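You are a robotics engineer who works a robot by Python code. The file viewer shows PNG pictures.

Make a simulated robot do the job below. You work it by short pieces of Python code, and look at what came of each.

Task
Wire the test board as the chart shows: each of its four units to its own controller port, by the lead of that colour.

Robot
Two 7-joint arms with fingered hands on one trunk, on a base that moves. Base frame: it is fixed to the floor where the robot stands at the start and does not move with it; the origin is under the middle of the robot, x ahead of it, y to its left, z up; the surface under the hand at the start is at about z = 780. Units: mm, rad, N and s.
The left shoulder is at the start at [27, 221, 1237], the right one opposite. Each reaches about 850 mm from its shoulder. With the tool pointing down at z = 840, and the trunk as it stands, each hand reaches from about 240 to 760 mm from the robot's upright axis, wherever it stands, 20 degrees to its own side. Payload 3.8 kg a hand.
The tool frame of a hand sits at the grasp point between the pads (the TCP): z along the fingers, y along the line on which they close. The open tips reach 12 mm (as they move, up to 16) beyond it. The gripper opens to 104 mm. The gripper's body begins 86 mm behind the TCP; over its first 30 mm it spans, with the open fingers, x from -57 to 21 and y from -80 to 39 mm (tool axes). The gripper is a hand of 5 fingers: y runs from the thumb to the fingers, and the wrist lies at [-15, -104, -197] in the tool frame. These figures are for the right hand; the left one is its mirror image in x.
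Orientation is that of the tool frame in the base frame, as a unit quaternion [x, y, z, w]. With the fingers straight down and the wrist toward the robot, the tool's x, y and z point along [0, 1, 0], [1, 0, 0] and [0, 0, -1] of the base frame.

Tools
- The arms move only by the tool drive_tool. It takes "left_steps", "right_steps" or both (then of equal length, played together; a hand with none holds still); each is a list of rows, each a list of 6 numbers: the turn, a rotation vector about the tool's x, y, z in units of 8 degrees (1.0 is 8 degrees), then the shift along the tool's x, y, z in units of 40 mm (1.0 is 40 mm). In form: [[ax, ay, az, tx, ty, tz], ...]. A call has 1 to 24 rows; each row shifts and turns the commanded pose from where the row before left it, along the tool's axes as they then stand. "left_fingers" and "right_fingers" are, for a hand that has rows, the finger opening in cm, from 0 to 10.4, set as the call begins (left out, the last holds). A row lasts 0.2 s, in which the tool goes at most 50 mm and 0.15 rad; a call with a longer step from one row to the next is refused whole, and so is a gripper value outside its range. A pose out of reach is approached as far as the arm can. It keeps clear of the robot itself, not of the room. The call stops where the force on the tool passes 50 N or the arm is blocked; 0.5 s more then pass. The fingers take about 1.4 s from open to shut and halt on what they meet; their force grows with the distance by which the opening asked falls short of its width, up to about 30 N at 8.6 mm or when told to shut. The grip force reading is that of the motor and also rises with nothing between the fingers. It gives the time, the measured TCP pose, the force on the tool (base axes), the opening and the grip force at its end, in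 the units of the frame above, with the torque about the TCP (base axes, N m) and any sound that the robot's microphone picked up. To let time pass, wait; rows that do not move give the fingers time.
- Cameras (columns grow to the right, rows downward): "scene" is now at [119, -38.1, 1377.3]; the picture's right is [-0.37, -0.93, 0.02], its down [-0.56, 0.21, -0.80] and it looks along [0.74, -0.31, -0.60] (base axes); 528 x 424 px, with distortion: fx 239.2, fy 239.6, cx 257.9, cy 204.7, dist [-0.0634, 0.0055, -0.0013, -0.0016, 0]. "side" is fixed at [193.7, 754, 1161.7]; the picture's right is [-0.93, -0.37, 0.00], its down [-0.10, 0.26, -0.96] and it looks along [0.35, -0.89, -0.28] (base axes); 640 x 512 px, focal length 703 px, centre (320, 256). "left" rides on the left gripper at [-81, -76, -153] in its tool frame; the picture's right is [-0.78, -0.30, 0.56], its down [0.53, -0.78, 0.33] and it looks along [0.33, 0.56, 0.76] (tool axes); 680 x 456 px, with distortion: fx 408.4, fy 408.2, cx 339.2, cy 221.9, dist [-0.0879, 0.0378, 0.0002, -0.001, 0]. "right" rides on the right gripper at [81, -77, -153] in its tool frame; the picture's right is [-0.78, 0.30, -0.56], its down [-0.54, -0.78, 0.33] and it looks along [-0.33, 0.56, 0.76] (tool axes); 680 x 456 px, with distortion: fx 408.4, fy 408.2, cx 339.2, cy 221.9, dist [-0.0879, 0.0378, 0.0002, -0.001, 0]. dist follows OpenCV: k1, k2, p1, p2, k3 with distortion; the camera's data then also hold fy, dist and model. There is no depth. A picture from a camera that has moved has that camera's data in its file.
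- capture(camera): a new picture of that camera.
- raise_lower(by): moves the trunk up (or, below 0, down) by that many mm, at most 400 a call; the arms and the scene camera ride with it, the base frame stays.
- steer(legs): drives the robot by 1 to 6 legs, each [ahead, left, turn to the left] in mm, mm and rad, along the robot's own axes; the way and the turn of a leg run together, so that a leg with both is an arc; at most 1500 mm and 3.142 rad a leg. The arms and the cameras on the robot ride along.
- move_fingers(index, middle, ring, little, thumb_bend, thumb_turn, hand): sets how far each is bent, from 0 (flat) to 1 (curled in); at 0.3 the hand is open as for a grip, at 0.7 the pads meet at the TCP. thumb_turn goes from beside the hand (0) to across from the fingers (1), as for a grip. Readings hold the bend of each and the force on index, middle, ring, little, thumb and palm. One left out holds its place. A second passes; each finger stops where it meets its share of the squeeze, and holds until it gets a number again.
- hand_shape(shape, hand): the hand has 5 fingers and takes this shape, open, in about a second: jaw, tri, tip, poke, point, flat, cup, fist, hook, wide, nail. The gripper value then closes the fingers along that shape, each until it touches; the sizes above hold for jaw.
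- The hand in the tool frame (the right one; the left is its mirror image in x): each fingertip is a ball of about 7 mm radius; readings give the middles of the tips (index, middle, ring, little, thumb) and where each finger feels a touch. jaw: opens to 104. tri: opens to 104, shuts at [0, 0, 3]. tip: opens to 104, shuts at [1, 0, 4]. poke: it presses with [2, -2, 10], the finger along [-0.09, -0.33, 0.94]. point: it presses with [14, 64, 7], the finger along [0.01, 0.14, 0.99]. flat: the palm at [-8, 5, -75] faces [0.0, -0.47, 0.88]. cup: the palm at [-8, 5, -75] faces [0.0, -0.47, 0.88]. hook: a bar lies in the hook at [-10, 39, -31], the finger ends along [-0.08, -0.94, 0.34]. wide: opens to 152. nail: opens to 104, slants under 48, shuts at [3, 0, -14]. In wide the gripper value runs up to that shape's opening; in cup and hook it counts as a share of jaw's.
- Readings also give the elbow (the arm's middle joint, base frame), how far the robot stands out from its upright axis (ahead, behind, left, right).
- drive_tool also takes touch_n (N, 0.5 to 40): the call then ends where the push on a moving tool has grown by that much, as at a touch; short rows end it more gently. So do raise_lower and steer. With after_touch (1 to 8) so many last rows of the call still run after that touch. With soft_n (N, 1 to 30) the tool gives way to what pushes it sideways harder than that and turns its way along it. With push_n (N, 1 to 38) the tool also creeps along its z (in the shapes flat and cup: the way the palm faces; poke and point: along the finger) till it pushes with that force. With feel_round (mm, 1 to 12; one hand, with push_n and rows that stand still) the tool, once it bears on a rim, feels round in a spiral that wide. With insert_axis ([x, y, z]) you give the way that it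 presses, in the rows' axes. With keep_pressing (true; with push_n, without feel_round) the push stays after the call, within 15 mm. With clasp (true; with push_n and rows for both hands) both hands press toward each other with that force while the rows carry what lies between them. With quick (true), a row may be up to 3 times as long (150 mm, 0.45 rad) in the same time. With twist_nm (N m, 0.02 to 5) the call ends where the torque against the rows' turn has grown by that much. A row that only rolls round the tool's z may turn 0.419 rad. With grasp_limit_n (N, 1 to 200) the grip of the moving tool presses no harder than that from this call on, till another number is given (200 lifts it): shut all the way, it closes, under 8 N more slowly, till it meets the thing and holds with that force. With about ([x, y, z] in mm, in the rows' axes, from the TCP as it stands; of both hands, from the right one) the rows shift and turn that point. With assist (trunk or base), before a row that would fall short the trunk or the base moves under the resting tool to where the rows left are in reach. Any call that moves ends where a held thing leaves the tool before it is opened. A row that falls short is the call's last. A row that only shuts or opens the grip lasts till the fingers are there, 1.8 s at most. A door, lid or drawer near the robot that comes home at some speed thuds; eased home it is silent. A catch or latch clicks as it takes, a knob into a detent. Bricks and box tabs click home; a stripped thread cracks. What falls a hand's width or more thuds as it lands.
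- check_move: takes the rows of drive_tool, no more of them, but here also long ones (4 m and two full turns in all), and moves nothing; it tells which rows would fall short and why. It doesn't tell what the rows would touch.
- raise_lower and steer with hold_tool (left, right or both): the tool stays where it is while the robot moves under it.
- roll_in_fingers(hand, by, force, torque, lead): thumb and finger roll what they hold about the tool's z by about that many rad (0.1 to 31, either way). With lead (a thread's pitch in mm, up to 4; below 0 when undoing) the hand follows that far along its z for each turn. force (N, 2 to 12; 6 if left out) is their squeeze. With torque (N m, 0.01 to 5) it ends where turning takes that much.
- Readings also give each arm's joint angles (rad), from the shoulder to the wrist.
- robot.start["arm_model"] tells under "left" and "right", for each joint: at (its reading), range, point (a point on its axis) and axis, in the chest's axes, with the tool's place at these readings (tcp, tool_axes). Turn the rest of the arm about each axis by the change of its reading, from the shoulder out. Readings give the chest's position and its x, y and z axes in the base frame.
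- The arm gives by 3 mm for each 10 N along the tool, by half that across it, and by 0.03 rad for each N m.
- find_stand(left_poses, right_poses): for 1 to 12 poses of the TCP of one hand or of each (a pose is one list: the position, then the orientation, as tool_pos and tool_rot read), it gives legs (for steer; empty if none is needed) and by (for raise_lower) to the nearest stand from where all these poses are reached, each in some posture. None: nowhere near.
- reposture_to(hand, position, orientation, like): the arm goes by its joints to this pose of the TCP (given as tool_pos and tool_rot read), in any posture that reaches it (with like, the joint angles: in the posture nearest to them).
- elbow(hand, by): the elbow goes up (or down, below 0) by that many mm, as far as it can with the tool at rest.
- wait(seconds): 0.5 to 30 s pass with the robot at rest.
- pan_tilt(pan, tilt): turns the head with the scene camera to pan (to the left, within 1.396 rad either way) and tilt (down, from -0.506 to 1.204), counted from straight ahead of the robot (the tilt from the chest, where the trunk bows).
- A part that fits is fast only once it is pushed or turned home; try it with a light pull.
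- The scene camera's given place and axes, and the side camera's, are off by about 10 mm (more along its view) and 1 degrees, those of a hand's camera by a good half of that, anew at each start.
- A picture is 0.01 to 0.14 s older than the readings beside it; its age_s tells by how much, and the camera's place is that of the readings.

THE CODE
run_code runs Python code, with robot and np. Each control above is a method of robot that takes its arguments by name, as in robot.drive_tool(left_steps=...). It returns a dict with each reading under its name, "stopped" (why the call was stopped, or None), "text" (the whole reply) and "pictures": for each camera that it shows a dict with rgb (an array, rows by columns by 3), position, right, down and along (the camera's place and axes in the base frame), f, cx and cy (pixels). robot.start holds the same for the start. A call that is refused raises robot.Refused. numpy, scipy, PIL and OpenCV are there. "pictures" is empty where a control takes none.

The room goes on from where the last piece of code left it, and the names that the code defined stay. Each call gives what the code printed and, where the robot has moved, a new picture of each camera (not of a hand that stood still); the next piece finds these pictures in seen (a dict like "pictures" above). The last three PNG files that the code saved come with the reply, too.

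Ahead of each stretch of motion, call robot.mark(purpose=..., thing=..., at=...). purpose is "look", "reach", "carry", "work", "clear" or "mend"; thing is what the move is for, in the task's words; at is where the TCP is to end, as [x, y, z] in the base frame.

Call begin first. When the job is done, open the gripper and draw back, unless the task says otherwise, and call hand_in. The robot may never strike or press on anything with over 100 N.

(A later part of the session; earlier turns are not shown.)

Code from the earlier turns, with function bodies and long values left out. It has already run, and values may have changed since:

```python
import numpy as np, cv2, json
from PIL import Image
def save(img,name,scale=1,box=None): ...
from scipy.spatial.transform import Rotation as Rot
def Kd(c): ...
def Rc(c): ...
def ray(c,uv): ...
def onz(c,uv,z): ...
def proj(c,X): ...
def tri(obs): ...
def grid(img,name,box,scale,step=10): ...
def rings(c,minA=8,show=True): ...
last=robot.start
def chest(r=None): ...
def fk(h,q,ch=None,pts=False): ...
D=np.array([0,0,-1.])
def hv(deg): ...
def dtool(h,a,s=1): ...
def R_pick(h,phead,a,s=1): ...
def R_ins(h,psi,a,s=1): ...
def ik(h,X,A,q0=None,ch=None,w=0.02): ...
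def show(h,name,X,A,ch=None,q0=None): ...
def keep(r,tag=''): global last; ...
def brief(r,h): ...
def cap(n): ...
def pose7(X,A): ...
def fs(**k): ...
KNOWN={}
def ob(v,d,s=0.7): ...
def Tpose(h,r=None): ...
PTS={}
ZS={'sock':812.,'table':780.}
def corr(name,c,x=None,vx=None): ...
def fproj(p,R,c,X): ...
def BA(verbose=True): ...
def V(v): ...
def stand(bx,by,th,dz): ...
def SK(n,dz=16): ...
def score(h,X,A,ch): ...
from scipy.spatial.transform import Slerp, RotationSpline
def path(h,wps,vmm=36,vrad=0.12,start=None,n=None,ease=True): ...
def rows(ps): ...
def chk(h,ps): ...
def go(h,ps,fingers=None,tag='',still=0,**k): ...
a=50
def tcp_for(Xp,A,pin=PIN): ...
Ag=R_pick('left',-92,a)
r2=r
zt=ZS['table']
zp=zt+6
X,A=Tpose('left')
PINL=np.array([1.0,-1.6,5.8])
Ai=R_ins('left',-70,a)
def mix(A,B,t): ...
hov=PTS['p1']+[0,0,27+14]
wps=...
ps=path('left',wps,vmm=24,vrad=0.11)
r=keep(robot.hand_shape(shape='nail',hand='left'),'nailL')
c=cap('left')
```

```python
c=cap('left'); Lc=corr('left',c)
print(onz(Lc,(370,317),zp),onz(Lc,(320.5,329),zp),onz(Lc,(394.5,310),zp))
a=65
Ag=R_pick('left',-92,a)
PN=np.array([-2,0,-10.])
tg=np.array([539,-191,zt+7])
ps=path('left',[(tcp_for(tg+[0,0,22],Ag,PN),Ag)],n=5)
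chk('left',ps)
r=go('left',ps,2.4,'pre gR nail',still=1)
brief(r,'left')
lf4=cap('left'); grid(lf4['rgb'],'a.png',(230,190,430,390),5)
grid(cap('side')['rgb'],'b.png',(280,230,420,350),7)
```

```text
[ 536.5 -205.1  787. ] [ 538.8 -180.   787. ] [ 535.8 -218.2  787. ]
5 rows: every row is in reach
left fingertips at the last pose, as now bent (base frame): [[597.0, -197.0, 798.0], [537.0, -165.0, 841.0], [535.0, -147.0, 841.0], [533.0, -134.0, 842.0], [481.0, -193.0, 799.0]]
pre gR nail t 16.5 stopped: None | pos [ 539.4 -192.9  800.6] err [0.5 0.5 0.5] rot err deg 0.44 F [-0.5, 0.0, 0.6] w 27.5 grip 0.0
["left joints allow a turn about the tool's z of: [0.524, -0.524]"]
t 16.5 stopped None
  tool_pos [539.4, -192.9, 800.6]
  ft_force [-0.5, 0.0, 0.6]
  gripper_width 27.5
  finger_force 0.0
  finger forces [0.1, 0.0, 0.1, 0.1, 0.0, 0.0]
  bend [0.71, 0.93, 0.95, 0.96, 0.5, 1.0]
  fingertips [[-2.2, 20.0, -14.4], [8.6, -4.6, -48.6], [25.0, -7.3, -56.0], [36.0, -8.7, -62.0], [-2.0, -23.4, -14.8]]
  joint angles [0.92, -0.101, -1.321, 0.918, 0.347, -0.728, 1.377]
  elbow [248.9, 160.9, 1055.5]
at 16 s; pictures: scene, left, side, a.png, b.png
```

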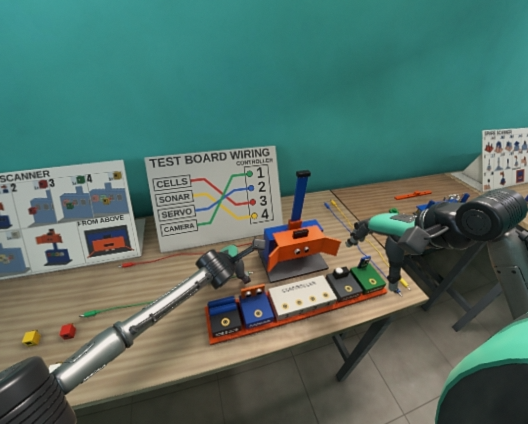

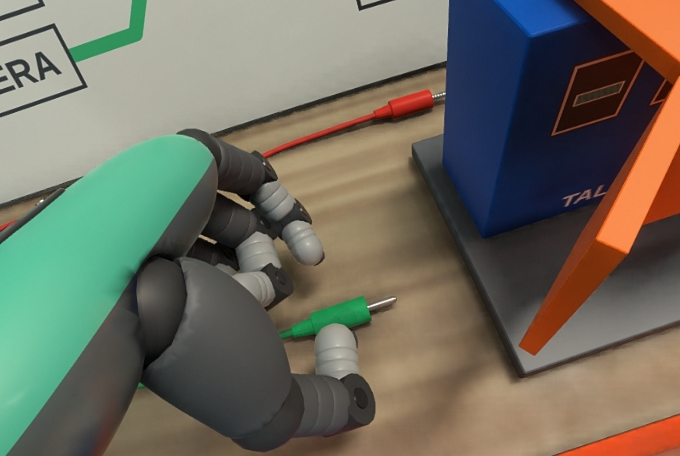

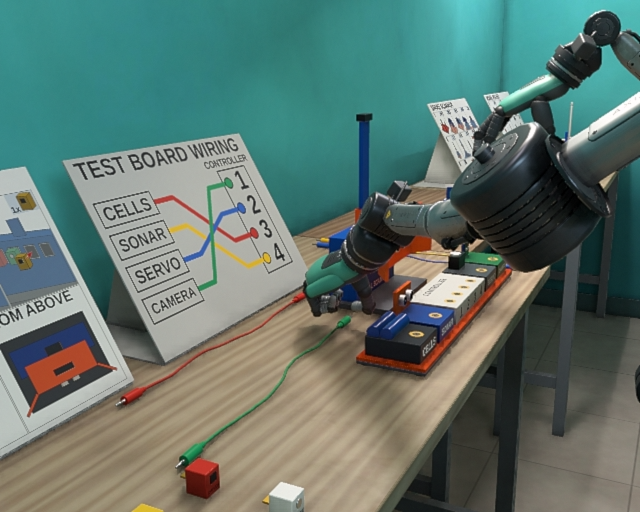

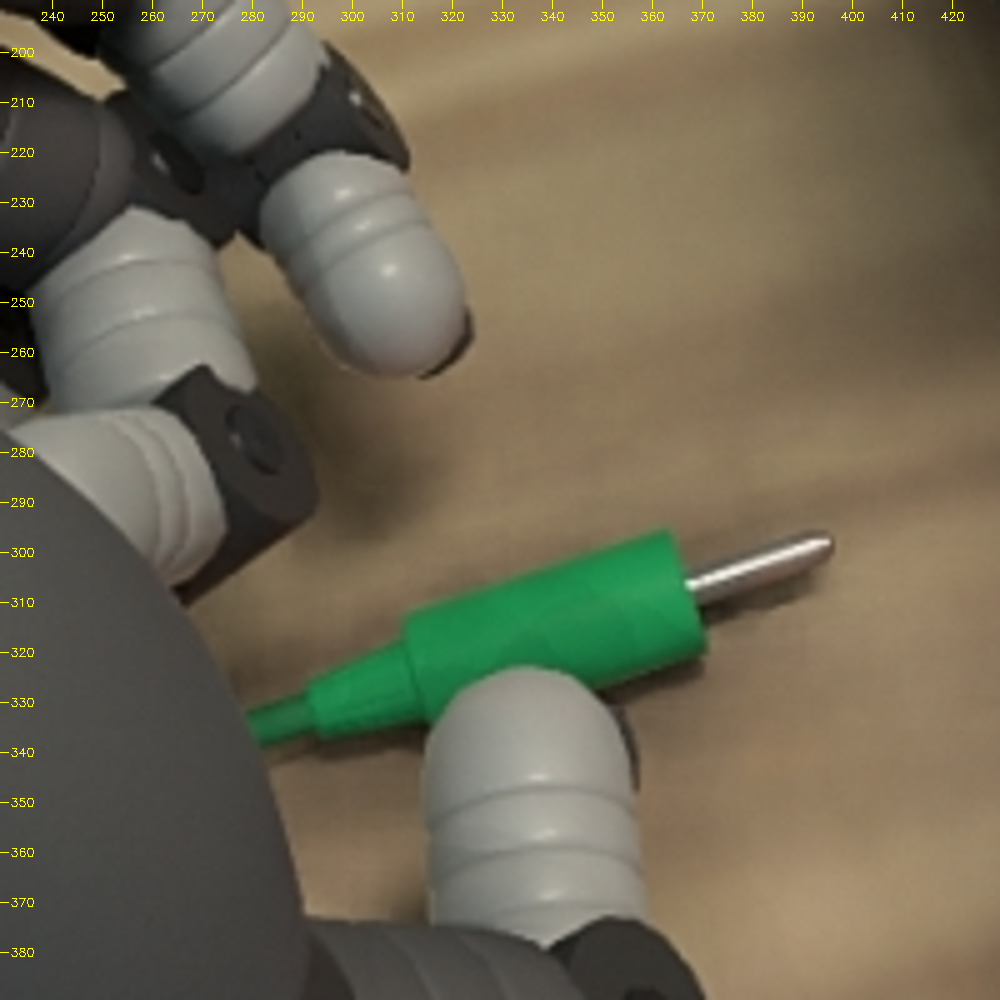

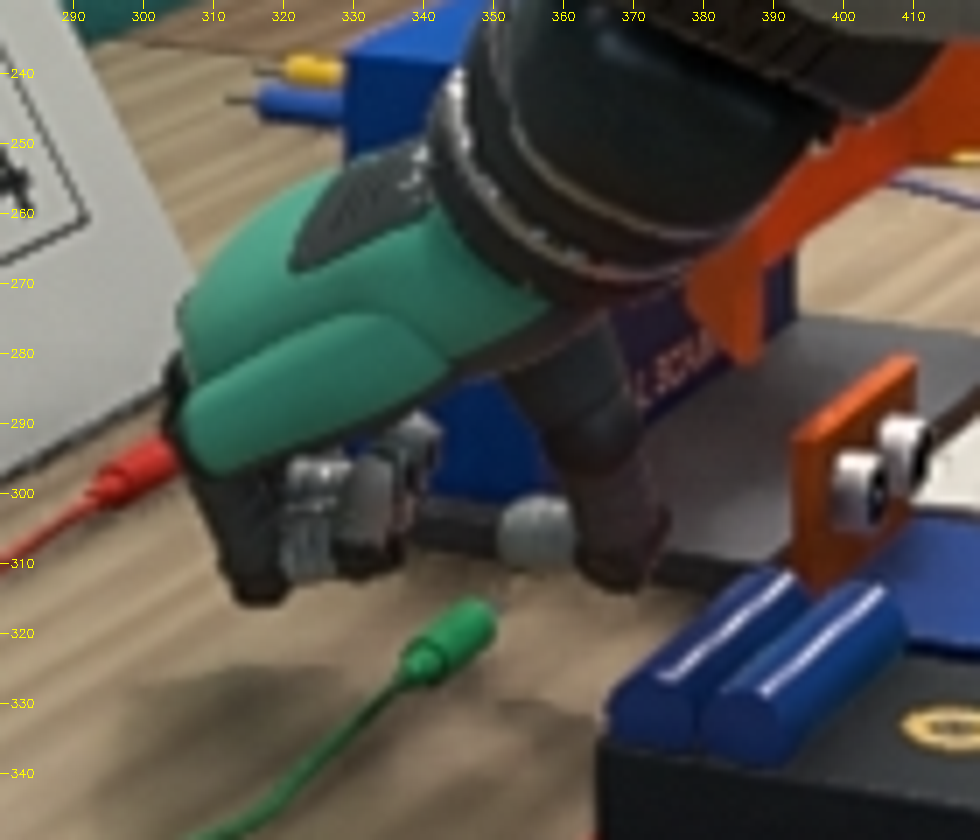

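```python
Lc=corr('left',lf4)
f_=onz(Lc,(367.5,307.7),zp); b_=onz(Lc,(313,322.5),zp); t_=onz(Lc,(396,298.3),zp); print(f_,b_,t_)
X,A=Tpose('left')
print('tips px',proj(Lc,X+A@np.array([-2.2,20,-14.4])),proj(Lc,X+A@np.array([-2,-23,-14.8])))
u=(t_-b_)/np.linalg.norm(t_-b_); hd=np.degrees(np.arctan2(u[1],u[0])); print(hd)
PN=np.array([-2,-1.3,-14.5])
Ag=R_pick('left',hd,a)
tg=f_-u*16; tg[2]=zt+9+3
ps=path('left',[(tcp_for(tg,Ag,PN),Ag)],n=3)
r=go('left',ps,None,'down gR nail')
dn=(Ag.T@D).tolist()
try:
    r=keep(robot.drive_tool(left_steps=[[0]*6]*5,push_n=3,insert_axis=dn),'press')
except robot.Refused as e:
    print('refused',e)
    r=keep(robot.drive_tool(left_steps=[[0]*6]*5,push_n=3),'press')
brief(r,'left'); print(r.get('left_touch')); print(r['text'].split('\n')[-2:])
X,A=Tpose('left'); print([X+A@np.array(r['left_fingertips'][i]) for i in (0,4)])
grid(cap('left')['rgb'],'a.png',(230,190,430,390),5)
```

```text
[ 535.4 -204.5  787. ] [ 538.7 -178.7  787. ] [ 534.4 -218.2  787. ]
tips px [[307.1 249.6]] [[335.7 342.6]]
-96.21031992688931
down gR nail t 17.6 stopped: None | pos [ 538.5 -194.   778.5] err [ 0.6 -1.  -0.5] rot err deg 0.12 F [-1.2, 0.8, 0.0] w 24.1 grip 0.0
["left joints allow a turn about the tool's z of: [0.349, -0.524]"]
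t 18.7 stopped None
  tool_pos [539.7, -194.0, 774.1]
  ft_force [-0.2, 0.5, 2.7]
  gripper_width 24.1
  finger_force 0.0
  finger forces [0.2, 0.0, 0.0, 0.0, 2.1, 0.1]
  bend [0.71, 0.93, 0.95, 0.96, 0.5, 1.0]
  fingertips [[-2.0, 18.8, -13.9], [7.9, -4.3, -47.3], [25.2, -7.1, -55.0], [36.9, -7.9, -61.6], [-1.8, -19.6, -14.4]]
  joint angles [0.969, -0.127, -1.456, 0.789, 0.501, -0.574, 1.309]
  elbow [256.1, 155.8, 1062.4]
[None, None, None, None, [2.1, -22.0, -8.4]]
['chest axes: [[0.9983, 0.0, -0.0577], [0.0, 1.0, 0.0], [0.0577, 0.0, 0.9983]]', 'head pan, tilt: [-0.384, 0.588]']
[array([ 558.9, -192. ,  787.5]), array([ 520.7, -187.4,  787.9])]
at 19 s; pictures: scene, left, side, a.png
```

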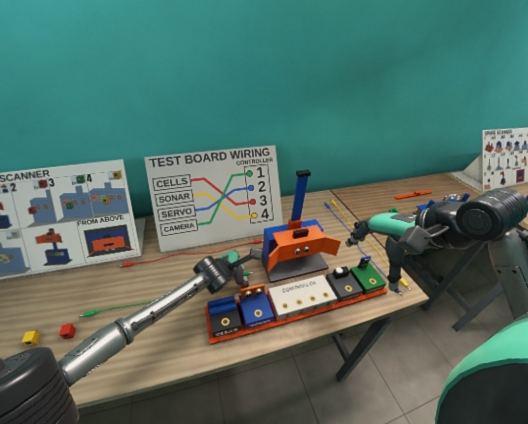

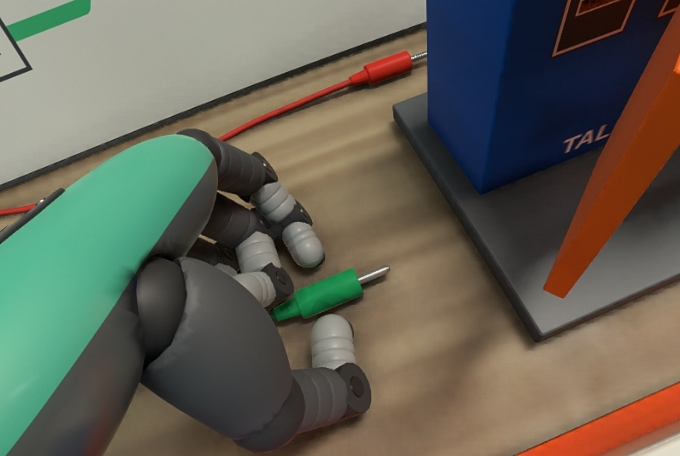

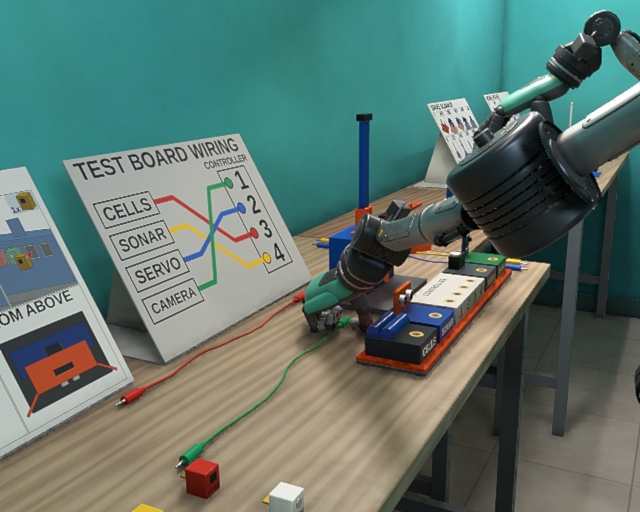

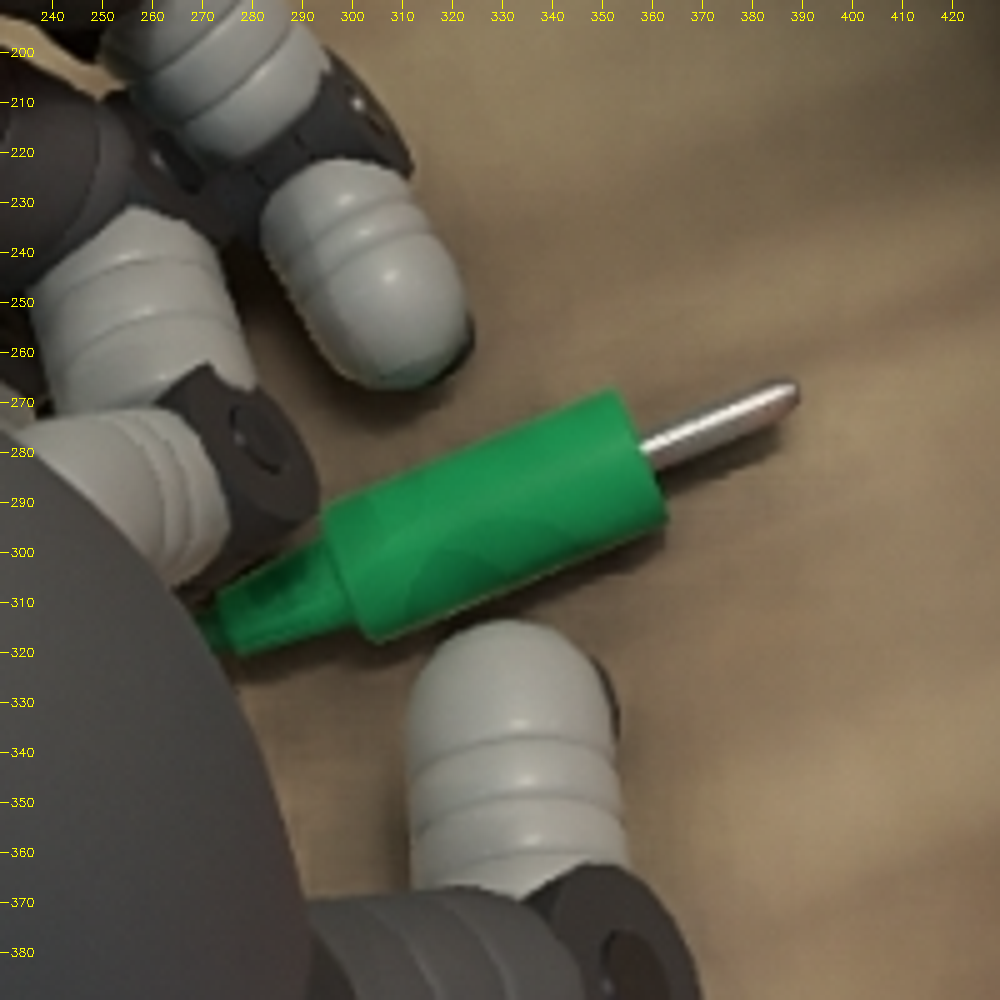

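```python
r=keep(robot.drive_tool(left_steps=[[0]*6],left_fingers=0,grasp_limit_n=6,push_n=3,insert_axis=dn),'shut')
brief(r,'left'); print(r.get('left_touch'))
g1=grid(cap('left')['rgb'],None,(260,220,420,370),4)
X,A=Tpose('left')
ps=path('left',[(X+[0,2,24],A)],n=3,ease=False)
robot.mark(purpose='carry',thing='green lead, plug to controller port 1',at=(PTS['p1']+[0,0,30]).tolist())
r=go('left',ps,None,'lift')
brief(r,'left'); print(r.get('left_touch'))
g2=grid(cap('left')['rgb'],None,(260,220,420,370),4)
Image.fromarray(np.hstack([g1,g2])).save('a.png')
```

```text
t 19.4 stopped None
  tool_pos [539.4, -194.3, 773.8]
  ft_force [-0.5, -0.4, 2.0]
  gripper_width 13.1
  finger_force 0.1
  finger forces [1.0, 0.0, 0.0, 0.0, 1.5, 0.0]
  bend [0.74, 0.93, 0.95, 0.96, 0.5, 1.0]
  fingertips [[-3.1, 10.8, -14.6], [7.9, -4.3, -47.3], [25.2, -7.1, -55.0], [36.9, -7.9, -61.6], [-3.1, -14.7, -15.0]]
  joint angles [0.969, -0.129, -1.456, 0.785, 0.501, -0.574, 1.309]
  elbow [256.1, 155.8, 1062.4]
[[2.0, 13.8, -8.1], None, None, None, [2.6, -17.3, -8.0]]
lift t 20.6 stopped: None | pos [ 538.6 -191.9  796.5] err [-0.8  0.4 -1.3] rot err deg 0.13 F [0.6, -0.2, -1.7] w 6.6 grip 2.9
["left joints allow a turn about the tool's z of: [0.349, -0.698]"]
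t 20.6 stopped None
  tool_pos [538.6, -191.9, 796.5]
  ft_force [0.6, -0.2, -1.7]
  gripper_width 6.6
  finger_force 2.9
  finger forces [2.7, 0.0, 0.0, 0.0, 2.8, 0.1]
  bend [0.75, 0.97, 0.99, 1.0, 0.5, 1.0]
  fingertips [[-3.7, 9.0, -14.3], [8.4, -3.3, -53.2], [25.3, -6.9, -60.8], [35.4, -6.4, -66.9], [-2.6, -13.4, -15.0]]
  joint angles [1.028, -0.07, -1.513, 0.908, 0.532, -0.63, 1.381]
  elbow [264.0, 168.7, 1076.9]
[[-3.5, 4.7, -11.9], None, None, None, [-2.1, -7.4, -12.8]]
at 21 s; pictures: scene, left, side, a.png
```

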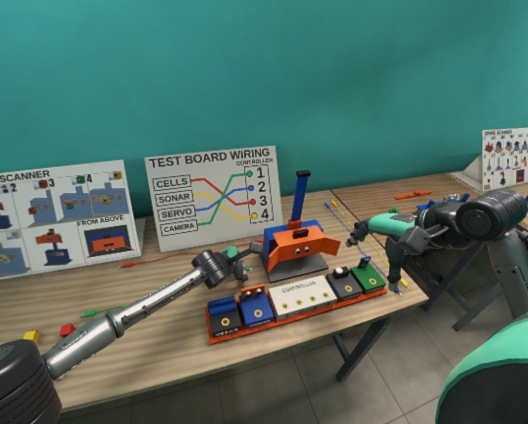

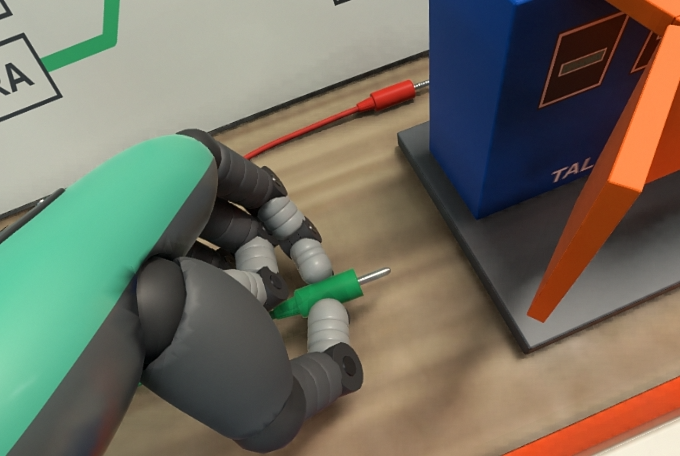

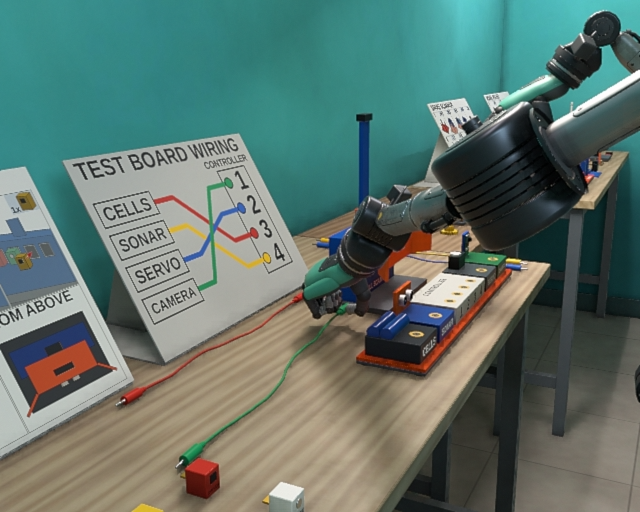

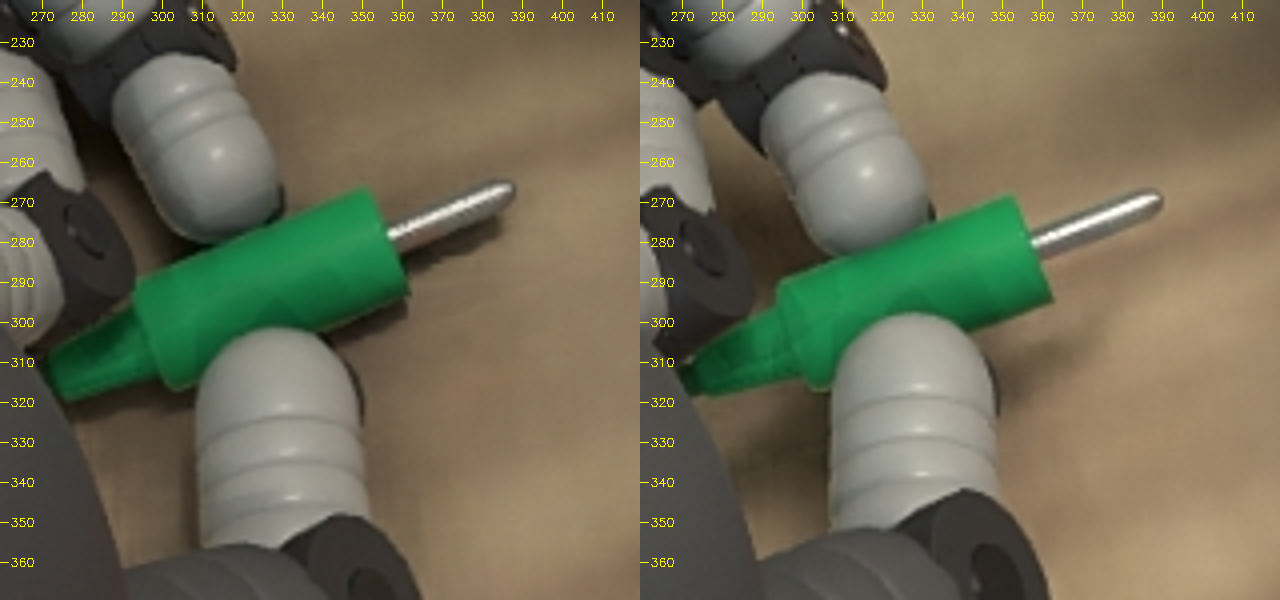

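```python
r=keep(robot.wait(seconds=1.0),'w'); brief(r,'left'); print(r.get('left_touch'))
g3=grid(cap('left')['rgb'],None,(260,220,420,370),4)
Image.fromarray(np.hstack([g2,g3])).save('a.png')
grid(cap('side')['rgb'],'b.png',(300,270,400,340),9)
```

```text
t 21.6 stopped None
  tool_pos [539.1, -191.5, 795.8]
  ft_force [-0.2, -0.1, 0.5]
  gripper_width 6.6
  finger_force 3.1
  finger forces [2.6, 0.0, 0.0, 0.1, 2.8, 0.1]
  bend [0.75, 0.97, 0.99, 1.0, 0.5, 1.0]
  fingertips [[-3.7, 9.0, -14.3], [8.4, -3.3, -53.2], [25.3, -6.9, -60.8], [35.4, -6.4, -66.9], [-2.6, -13.4, -15.0]]
  joint angles [1.028, -0.07, -1.513, 0.908, 0.536, -0.632, 1.377]
  elbow [264.0, 168.7, 1076.9]
[[-3.8, 4.2, -12.2], None, None, None, [-2.7, -7.8, -13.2]]
at 22 s; pictures: scene, side, a.png, b.png
```

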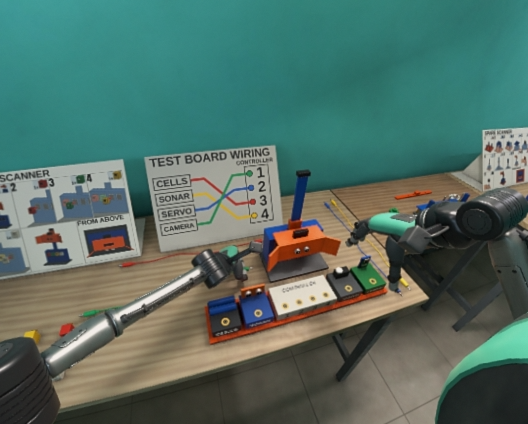

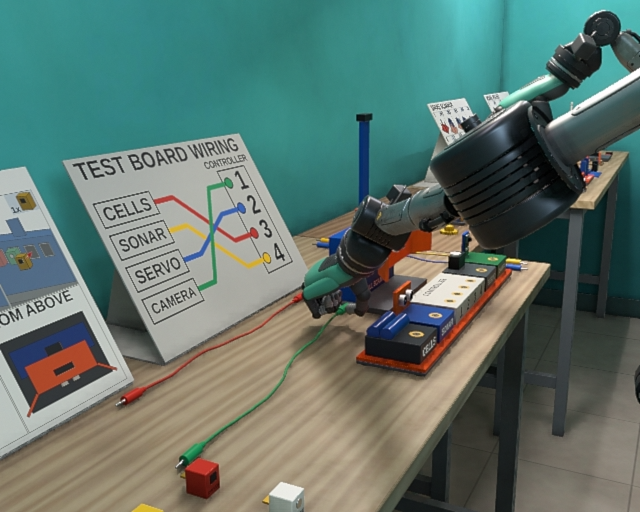

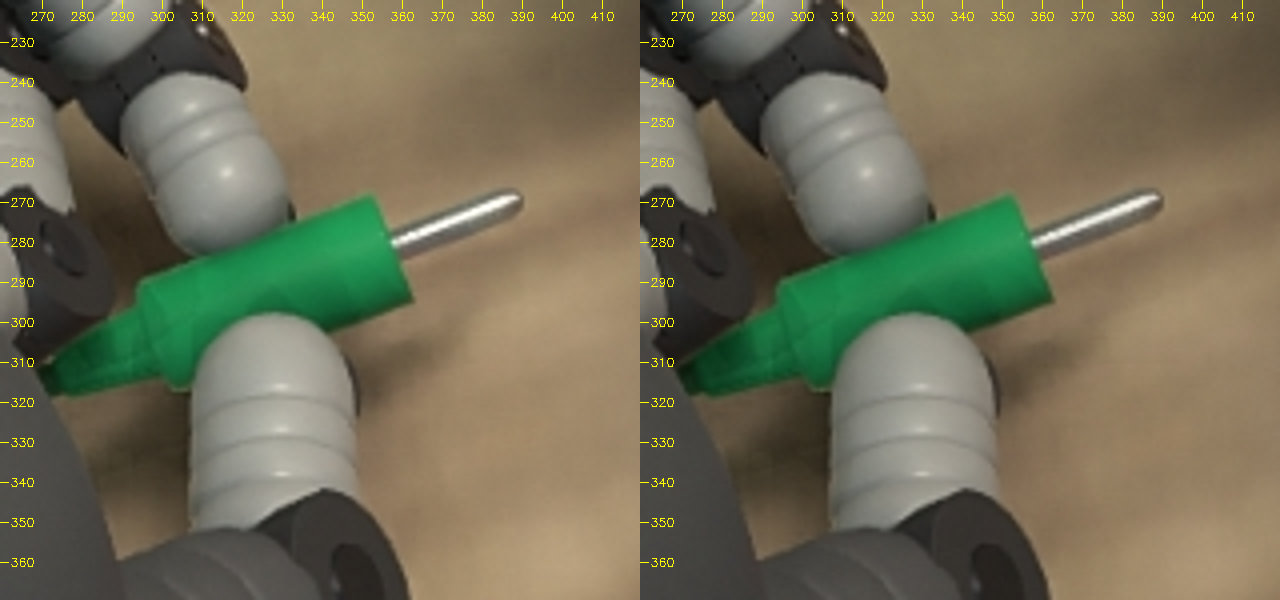

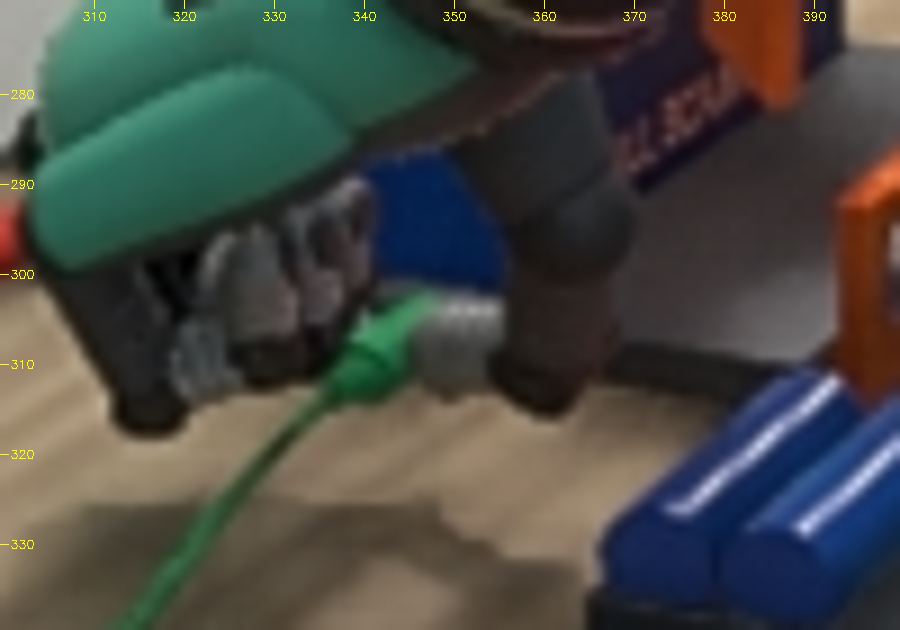

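```python
r=keep(robot.drive_tool(left_steps=[[0]*6]*4,left_fingers=0,grasp_limit_n=12),'sq'); brief(r,'left'); print(r.get('left_touch'))
g4=grid(cap('left')['rgb'],None,(260,220,420,370),4)
Image.fromarray(np.hstack([g3,g4])).save('a.png')
```

```text
t 22.5 stopped None
  tool_pos [539.1, -191.5, 795.8]
  ft_force [0.2, 0.2, 0.1]
  gripper_width 5.4
  finger_force 4.8
  finger forces [4.6, 0.0, 0.1, 0.1, 4.7, 0.0]
  bend [0.75, 1.0, 1.0, 1.0, 0.5, 1.0]
  fingertips [[-3.6, 8.9, -13.3], [7.5, -2.1, -56.9], [25.0, -5.3, -63.9], [37.7, -5.5, -70.5], [-2.6, -13.4, -15.0]]
  joint angles [1.028, -0.07, -1.513, 0.908, 0.536, -0.632, 1.377]
  elbow [264.0, 168.7, 1076.9]
[[-3.1, 4.4, -11.9], None, None, None, [-1.4, -6.7, -12.0]]
at 23 s; pictures: scene, side, a.png
```

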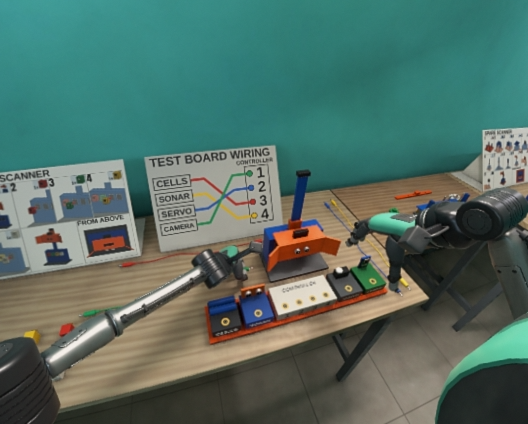

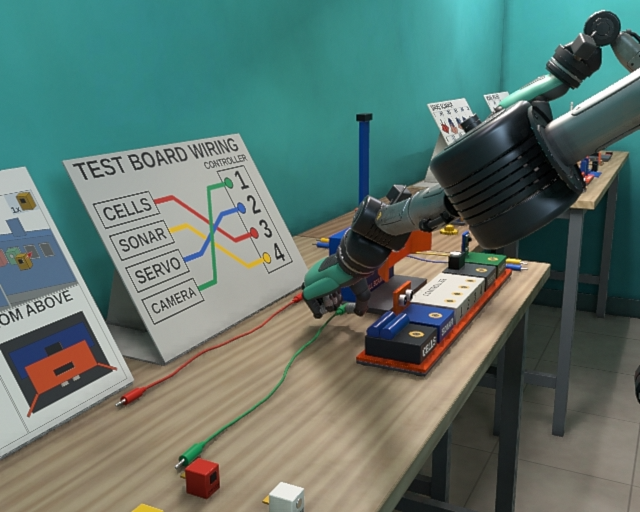

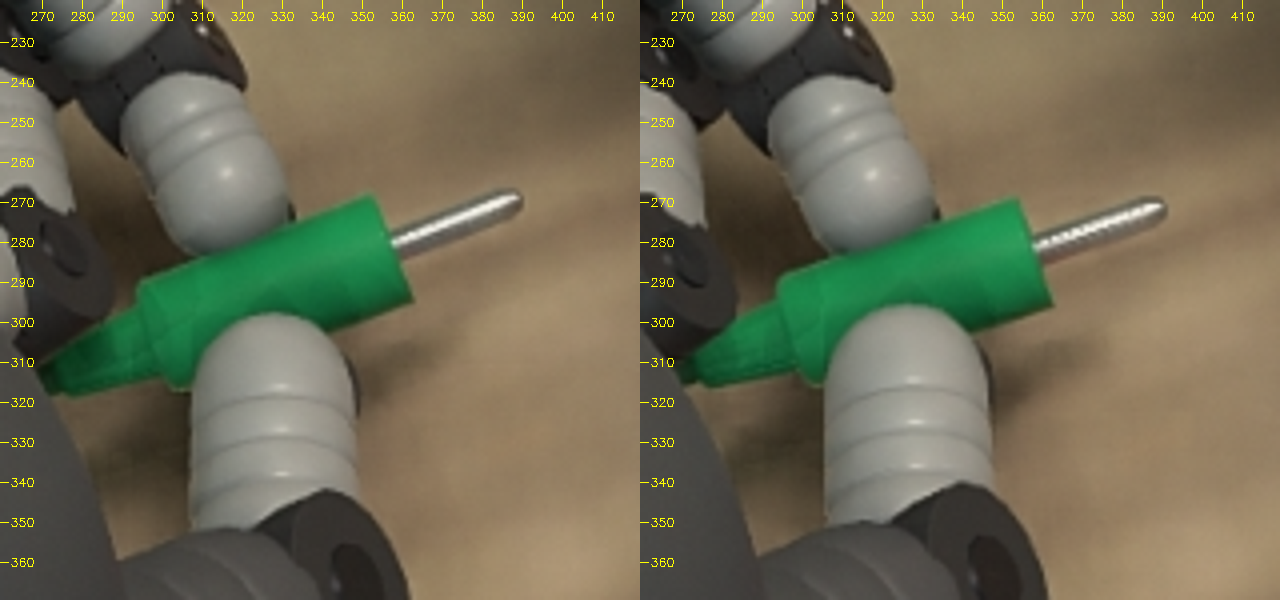

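```python
r=keep(robot.drive_tool(left_steps=[[0]*6]*4,left_fingers=0,grasp_limit_n=24),'sq'); brief(r,'left'); print(r.get('left_touch'))
g5=grid(cap('left')['rgb'],None,(260,220,420,370),4)
Image.fromarray(np.hstack([g4,g5])).save('a.png')
```

```text
t 23.4 stopped None
  tool_pos [539.1, -191.4, 795.8]
  ft_force [0.1, -0.2, 0.4]
  gripper_width 4.8
  finger_force 10.9
  finger forces [9.3, 0.1, 0.0, 0.0, 9.3, 0.0]
  bend [0.75, 1.0, 1.0, 1.0, 0.5, 1.0]
  fingertips [[-4.9, 8.3, -12.8], [8.2, -1.6, -58.0], [25.1, -4.1, -64.8], [37.7, -5.5, -70.5], [-3.2, -12.4, -14.6]]
  joint angles [1.028, -0.07, -1.513, 0.908, 0.536, -0.632, 1.377]
  elbow [264.0, 168.7, 1076.9]
[[-5.1, 3.3, -10.9], None, None, None, [-4.6, -6.7, -12.8]]
at 23 s; pictures: scene, side, a.png
```

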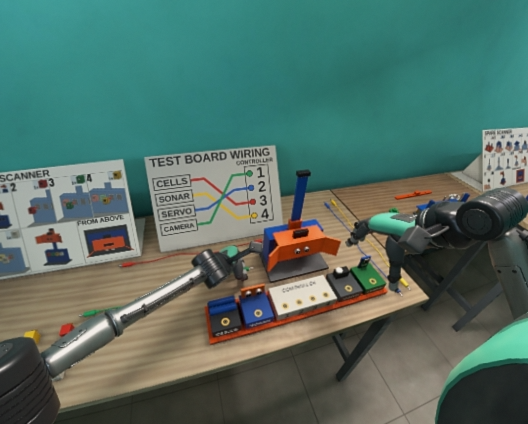

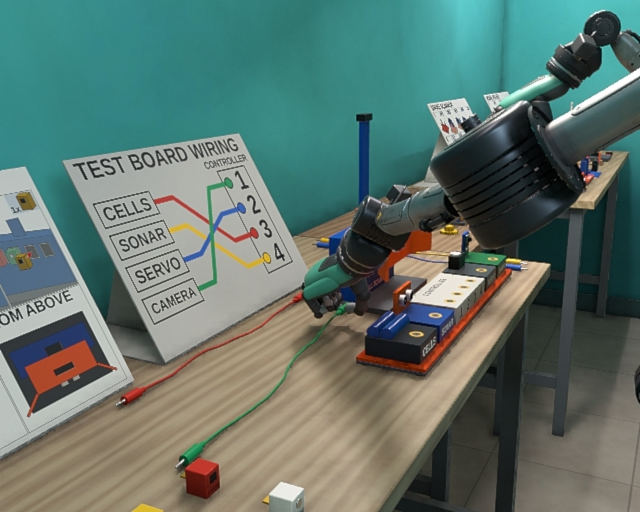

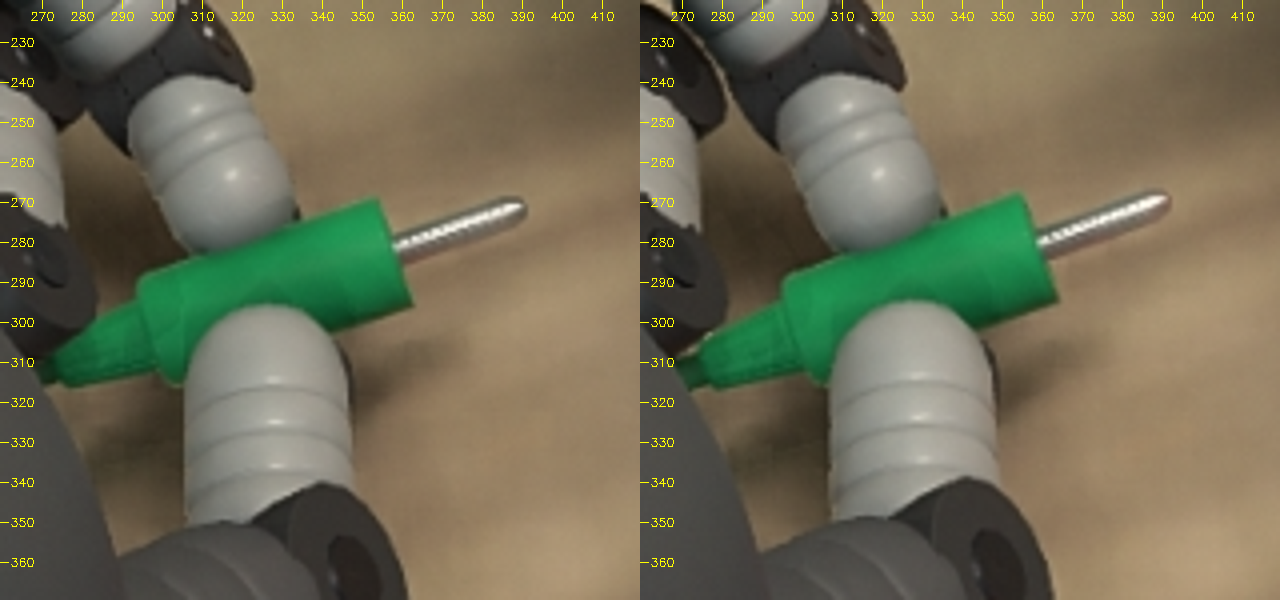

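```python
def camtool(h,c,r=None):
    X,A=Tpose(h,r); cc=corr(h,c); d=dict(cc)
    R=A.T@Rc(cc); d.update(position=A.T@(cc['position']-X),right=R[:,0],down=R[:,1],along=R[:,2]); return d
def onplane(c,uv,p0,n):
    o,v=ray(c,uv); n=np.array(n,float); return o+v*((np.array(p0)-o)@n)/(v@n)
c=cap('left'); ct=camtool('left',c); print(ct['position'])
print(proj(ct,[[-4.5,8.3,-13],[-3.2,-12.4,-14.6]]))
for y0 in (-1,-2,-3):
    tip=onplane(ct,(392.3,269.5),[0,y0,0],[0,1,0]); fr=onplane(ct,(359.3,281),[0,y0,0],[0,1,0]); bk=onplane(ct,(300,302),[0,y0,0],[0,1,0]); re=onplane(ct,(276,311),[0,y0,0],[0,1,0])
    d=(tip-bk); print(y0,tip,fr,bk,re,np.linalg.norm(tip-fr).round(1),np.linalg.norm(bk-fr).round(1),np.degrees(np.arctan2(-d[0],d[2])).round(1))
print([n for n in ['p1']],PTS['p1'])
```

```text
[ -78.6  -72.9 -145.3]
[[321.8 270.8]
 [331.6 316. ]]
-1 [-28.1  -1.    1.7] [-15.4  -1.   -5.2] [  7.5  -1.  -17.1] [ 17.   -1.  -21.5] 14.5 25.8 62.1
-2 [-28.8  -2.   -0.3] [-16.3  -2.   -7.2] [  6.3  -2.  -18.9] [ 15.7  -2.  -23.3] 14.3 25.4 62.1
-3 [-29.5  -3.   -2.4] [-17.1  -3.   -9.1] [  5.1  -3.  -20.7] [ 14.4  -3.  -25. ] 14.1 25.0 62.1
['p1'] [ 388.  -246.1  819.7]
at 23 s; pictures: none, as the robot has not moved
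```

```python
TIP=np.array([-28.1,-1,1.7])
X,A=Tpose('left')
Ai=R_ins('left',-75,62)
hov=PTS['p1']+[0,0,12]
wps=[(tcp_for([510,-195,870],mix(A,Ai,0.22),TIP),mix(A,Ai,0.22)),(tcp_for([425,-222,885],mix(A,Ai,0.7),TIP),mix(A,Ai,0.7)),(tcp_for(hov+[2,3,18],mix(A,Ai,0.97),TIP),mix(A,Ai,0.97)),(tcp_for(hov,Ai,TIP),Ai)]
ps=path('left',wps,vmm=24,vrad=0.11)
chk('left',ps)
# rough hand model (left; mirror x for right): centre, radius
HM=[((-4,9,-13),7),((-6,23,-23),8),((-8,38,-43),9),((-12,42,-85),12),((-3,-13,-15),8),((-3,-33,-15),10),((-4,-42,-50),12),((-5,-38,-90),22),((10,12,-36),8),((12,44,-42),9),((26,8,-44),8),((30,38,-50),9),((41,8,-54),8),((46,27,-62),8),((45,35,-90),14),((15,-20,-110),30),((15,-71,-153),38),((15,-104,-197),48),((-85,-82,-162),24),((-35,-76,-158),12)]
def hand_pts(h,X,A):
    s=np.array([1,1,1]) if h=='left' else np.array([-1,1,1])
    return np.array([X+A@(np.array(p)*s) for p,_ in HM]),np.array([r for _,r in HM])
TH=np.radians(-5.35); RB=Rot.from_euler('z',TH).as_matrix()
def boxd(P_,c,hs):
    q=np.abs((P_-np.array(c))@RB)-np.array(hs); return np.linalg.norm(np.maximum(q,0),axis=1)+np.minimum(q.max(1),0)
BOX={'table':((575,-100,760),(255,590,21)),'board':((398,-303,800),(38,240,20)),'sonarbr':((446,-181,837),(6,32,19)),'batt':((440,-100,827),(20,28,8)),'servo':((415,-428,833),(10,18,14)),'pcb':((412,-511,845),(6,18,25)),'scan':((556,-351,838),(32,78,56)),'scanhead':((520,-347,872),(30,80,33)),'wingL':((495,-255,872),(14,16,33)),'wingR':((477,-437,872),(16,16,33)),'mast':((562,-355,990),(10,18,100)),'scanbase':((540,-352,784),(67,95,4))}
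def clear(h,ps,skip=()):
    best={}
    for i,(X,A) in enumerate(ps):
        Q,r=hand_pts(h,X,A)
        for n,(c,hs) in BOX.items():
            if n in skip: continue
            d=boxd(Q,c,hs)-r; j=d.argmin()
            if n not in best or d[j]<best[n][0]: best[n]=(round(float(d[j])),i,int(j))
    print({n:v for n,v in best.items() if v[0]<25})
clear('left',ps)
print([np.round(X+A@TIP).tolist() for X,A in ps])
```

```text
19 rows: every row is in reach
left fingertips at the last pose, as now bent (base frame): [[388.0, -256.0, 860.0], [352.0, -255.0, 893.0], [354.0, -252.0, 911.0], [355.0, -250.0, 924.0], [382.0, -236.0, 863.0]]
{'table': (20, 0, 5), 'wingL': (24, 10, 1)}
[[535.0, -217.0, 806.0], [533.0, -213.0, 817.0], [527.0, -206.0, 836.0], [520.0, -199.0, 854.0], [513.0, -196.0, 867.0], [506.0, -195.0, 873.0], [497.0, -196.0, 877.0], [487.0, -198.0, 880.0], [476.0, -202.0, 883.0], [465.0, -206.0, 885.0], [454.0, -210.0, 887.0], [443.0, -214.0, 887.0], [433.0, -219.0, 886.0], [424.0, -222.0, 885.0], [415.0, -226.0, 881.0], [407.0, -231.0, 875.0], [399.0, -236.0, 867.0], [393.0, -241.0, 857.0], [389.0, -245.0, 842.0], [388.0, -246.0, 832.0]]
at 23 s; pictures: scene, side
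```

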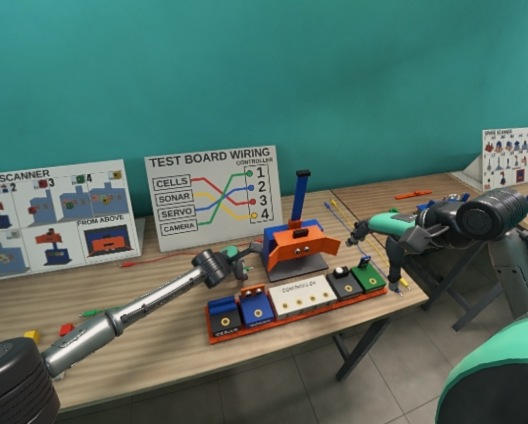

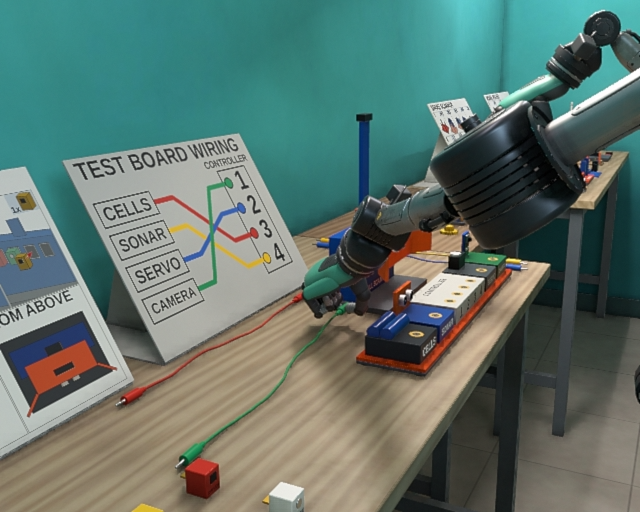

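```python
robot.mark(purpose='carry',thing='green lead, plug to controller port 1',at=ps[-1][0].tolist())
r=go('left',ps,None,'carry gR')
brief(r,'left'); print(r.get('left_touch'))
cl=cap('left'); cs=cap('side'); cr=cap('right')
grid(cl['rgb'],'a.png',(270,170,500,380),4.5)
grid(cs['rgb'],'b.png',(390,230,510,330),9)
save(cr['rgb'],'c.png',1.5)
```

```text
carry gR t 27.6 stopped: None | pos [ 399.2 -245.6  856.6] err [-0.4 -1.6 -0.7] rot err deg 0.35 F [0.3, 0.0, 0.5] w 4.0 grip 11.0
["left joints allow a turn about the tool's z of: [0.873, -0.349]"]
t 27.6 stopped None
  tool_pos [399.2, -245.6, 856.6]
  ft_force [0.3, 0.0, 0.5]
  gripper_width 4.0
  finger_force 11.0
  finger forces [10.3, 0.1, 0.1, 0.1, 10.5, 0.0]
  bend [0.75, 1.0, 1.0, 1.0, 0.5, 1.0]
  fingertips [[-3.9, 7.6, -13.1], [7.7, -1.3, -58.8], [24.7, -4.4, -66.5], [36.6, -5.7, -71.3], [-4.4, -12.7, -14.9]]
  joint angles [0.922, -0.22, -1.829, 1.332, -0.323, -1.216, 0.391]
  elbow [235.1, 129.2, 1051.5]
[[-3.2, 2.8, -11.1], None, None, None, [-2.9, -7.6, -12.0]]
at 28 s; pictures: scene, left, side, a.png, b.png, c.png
```

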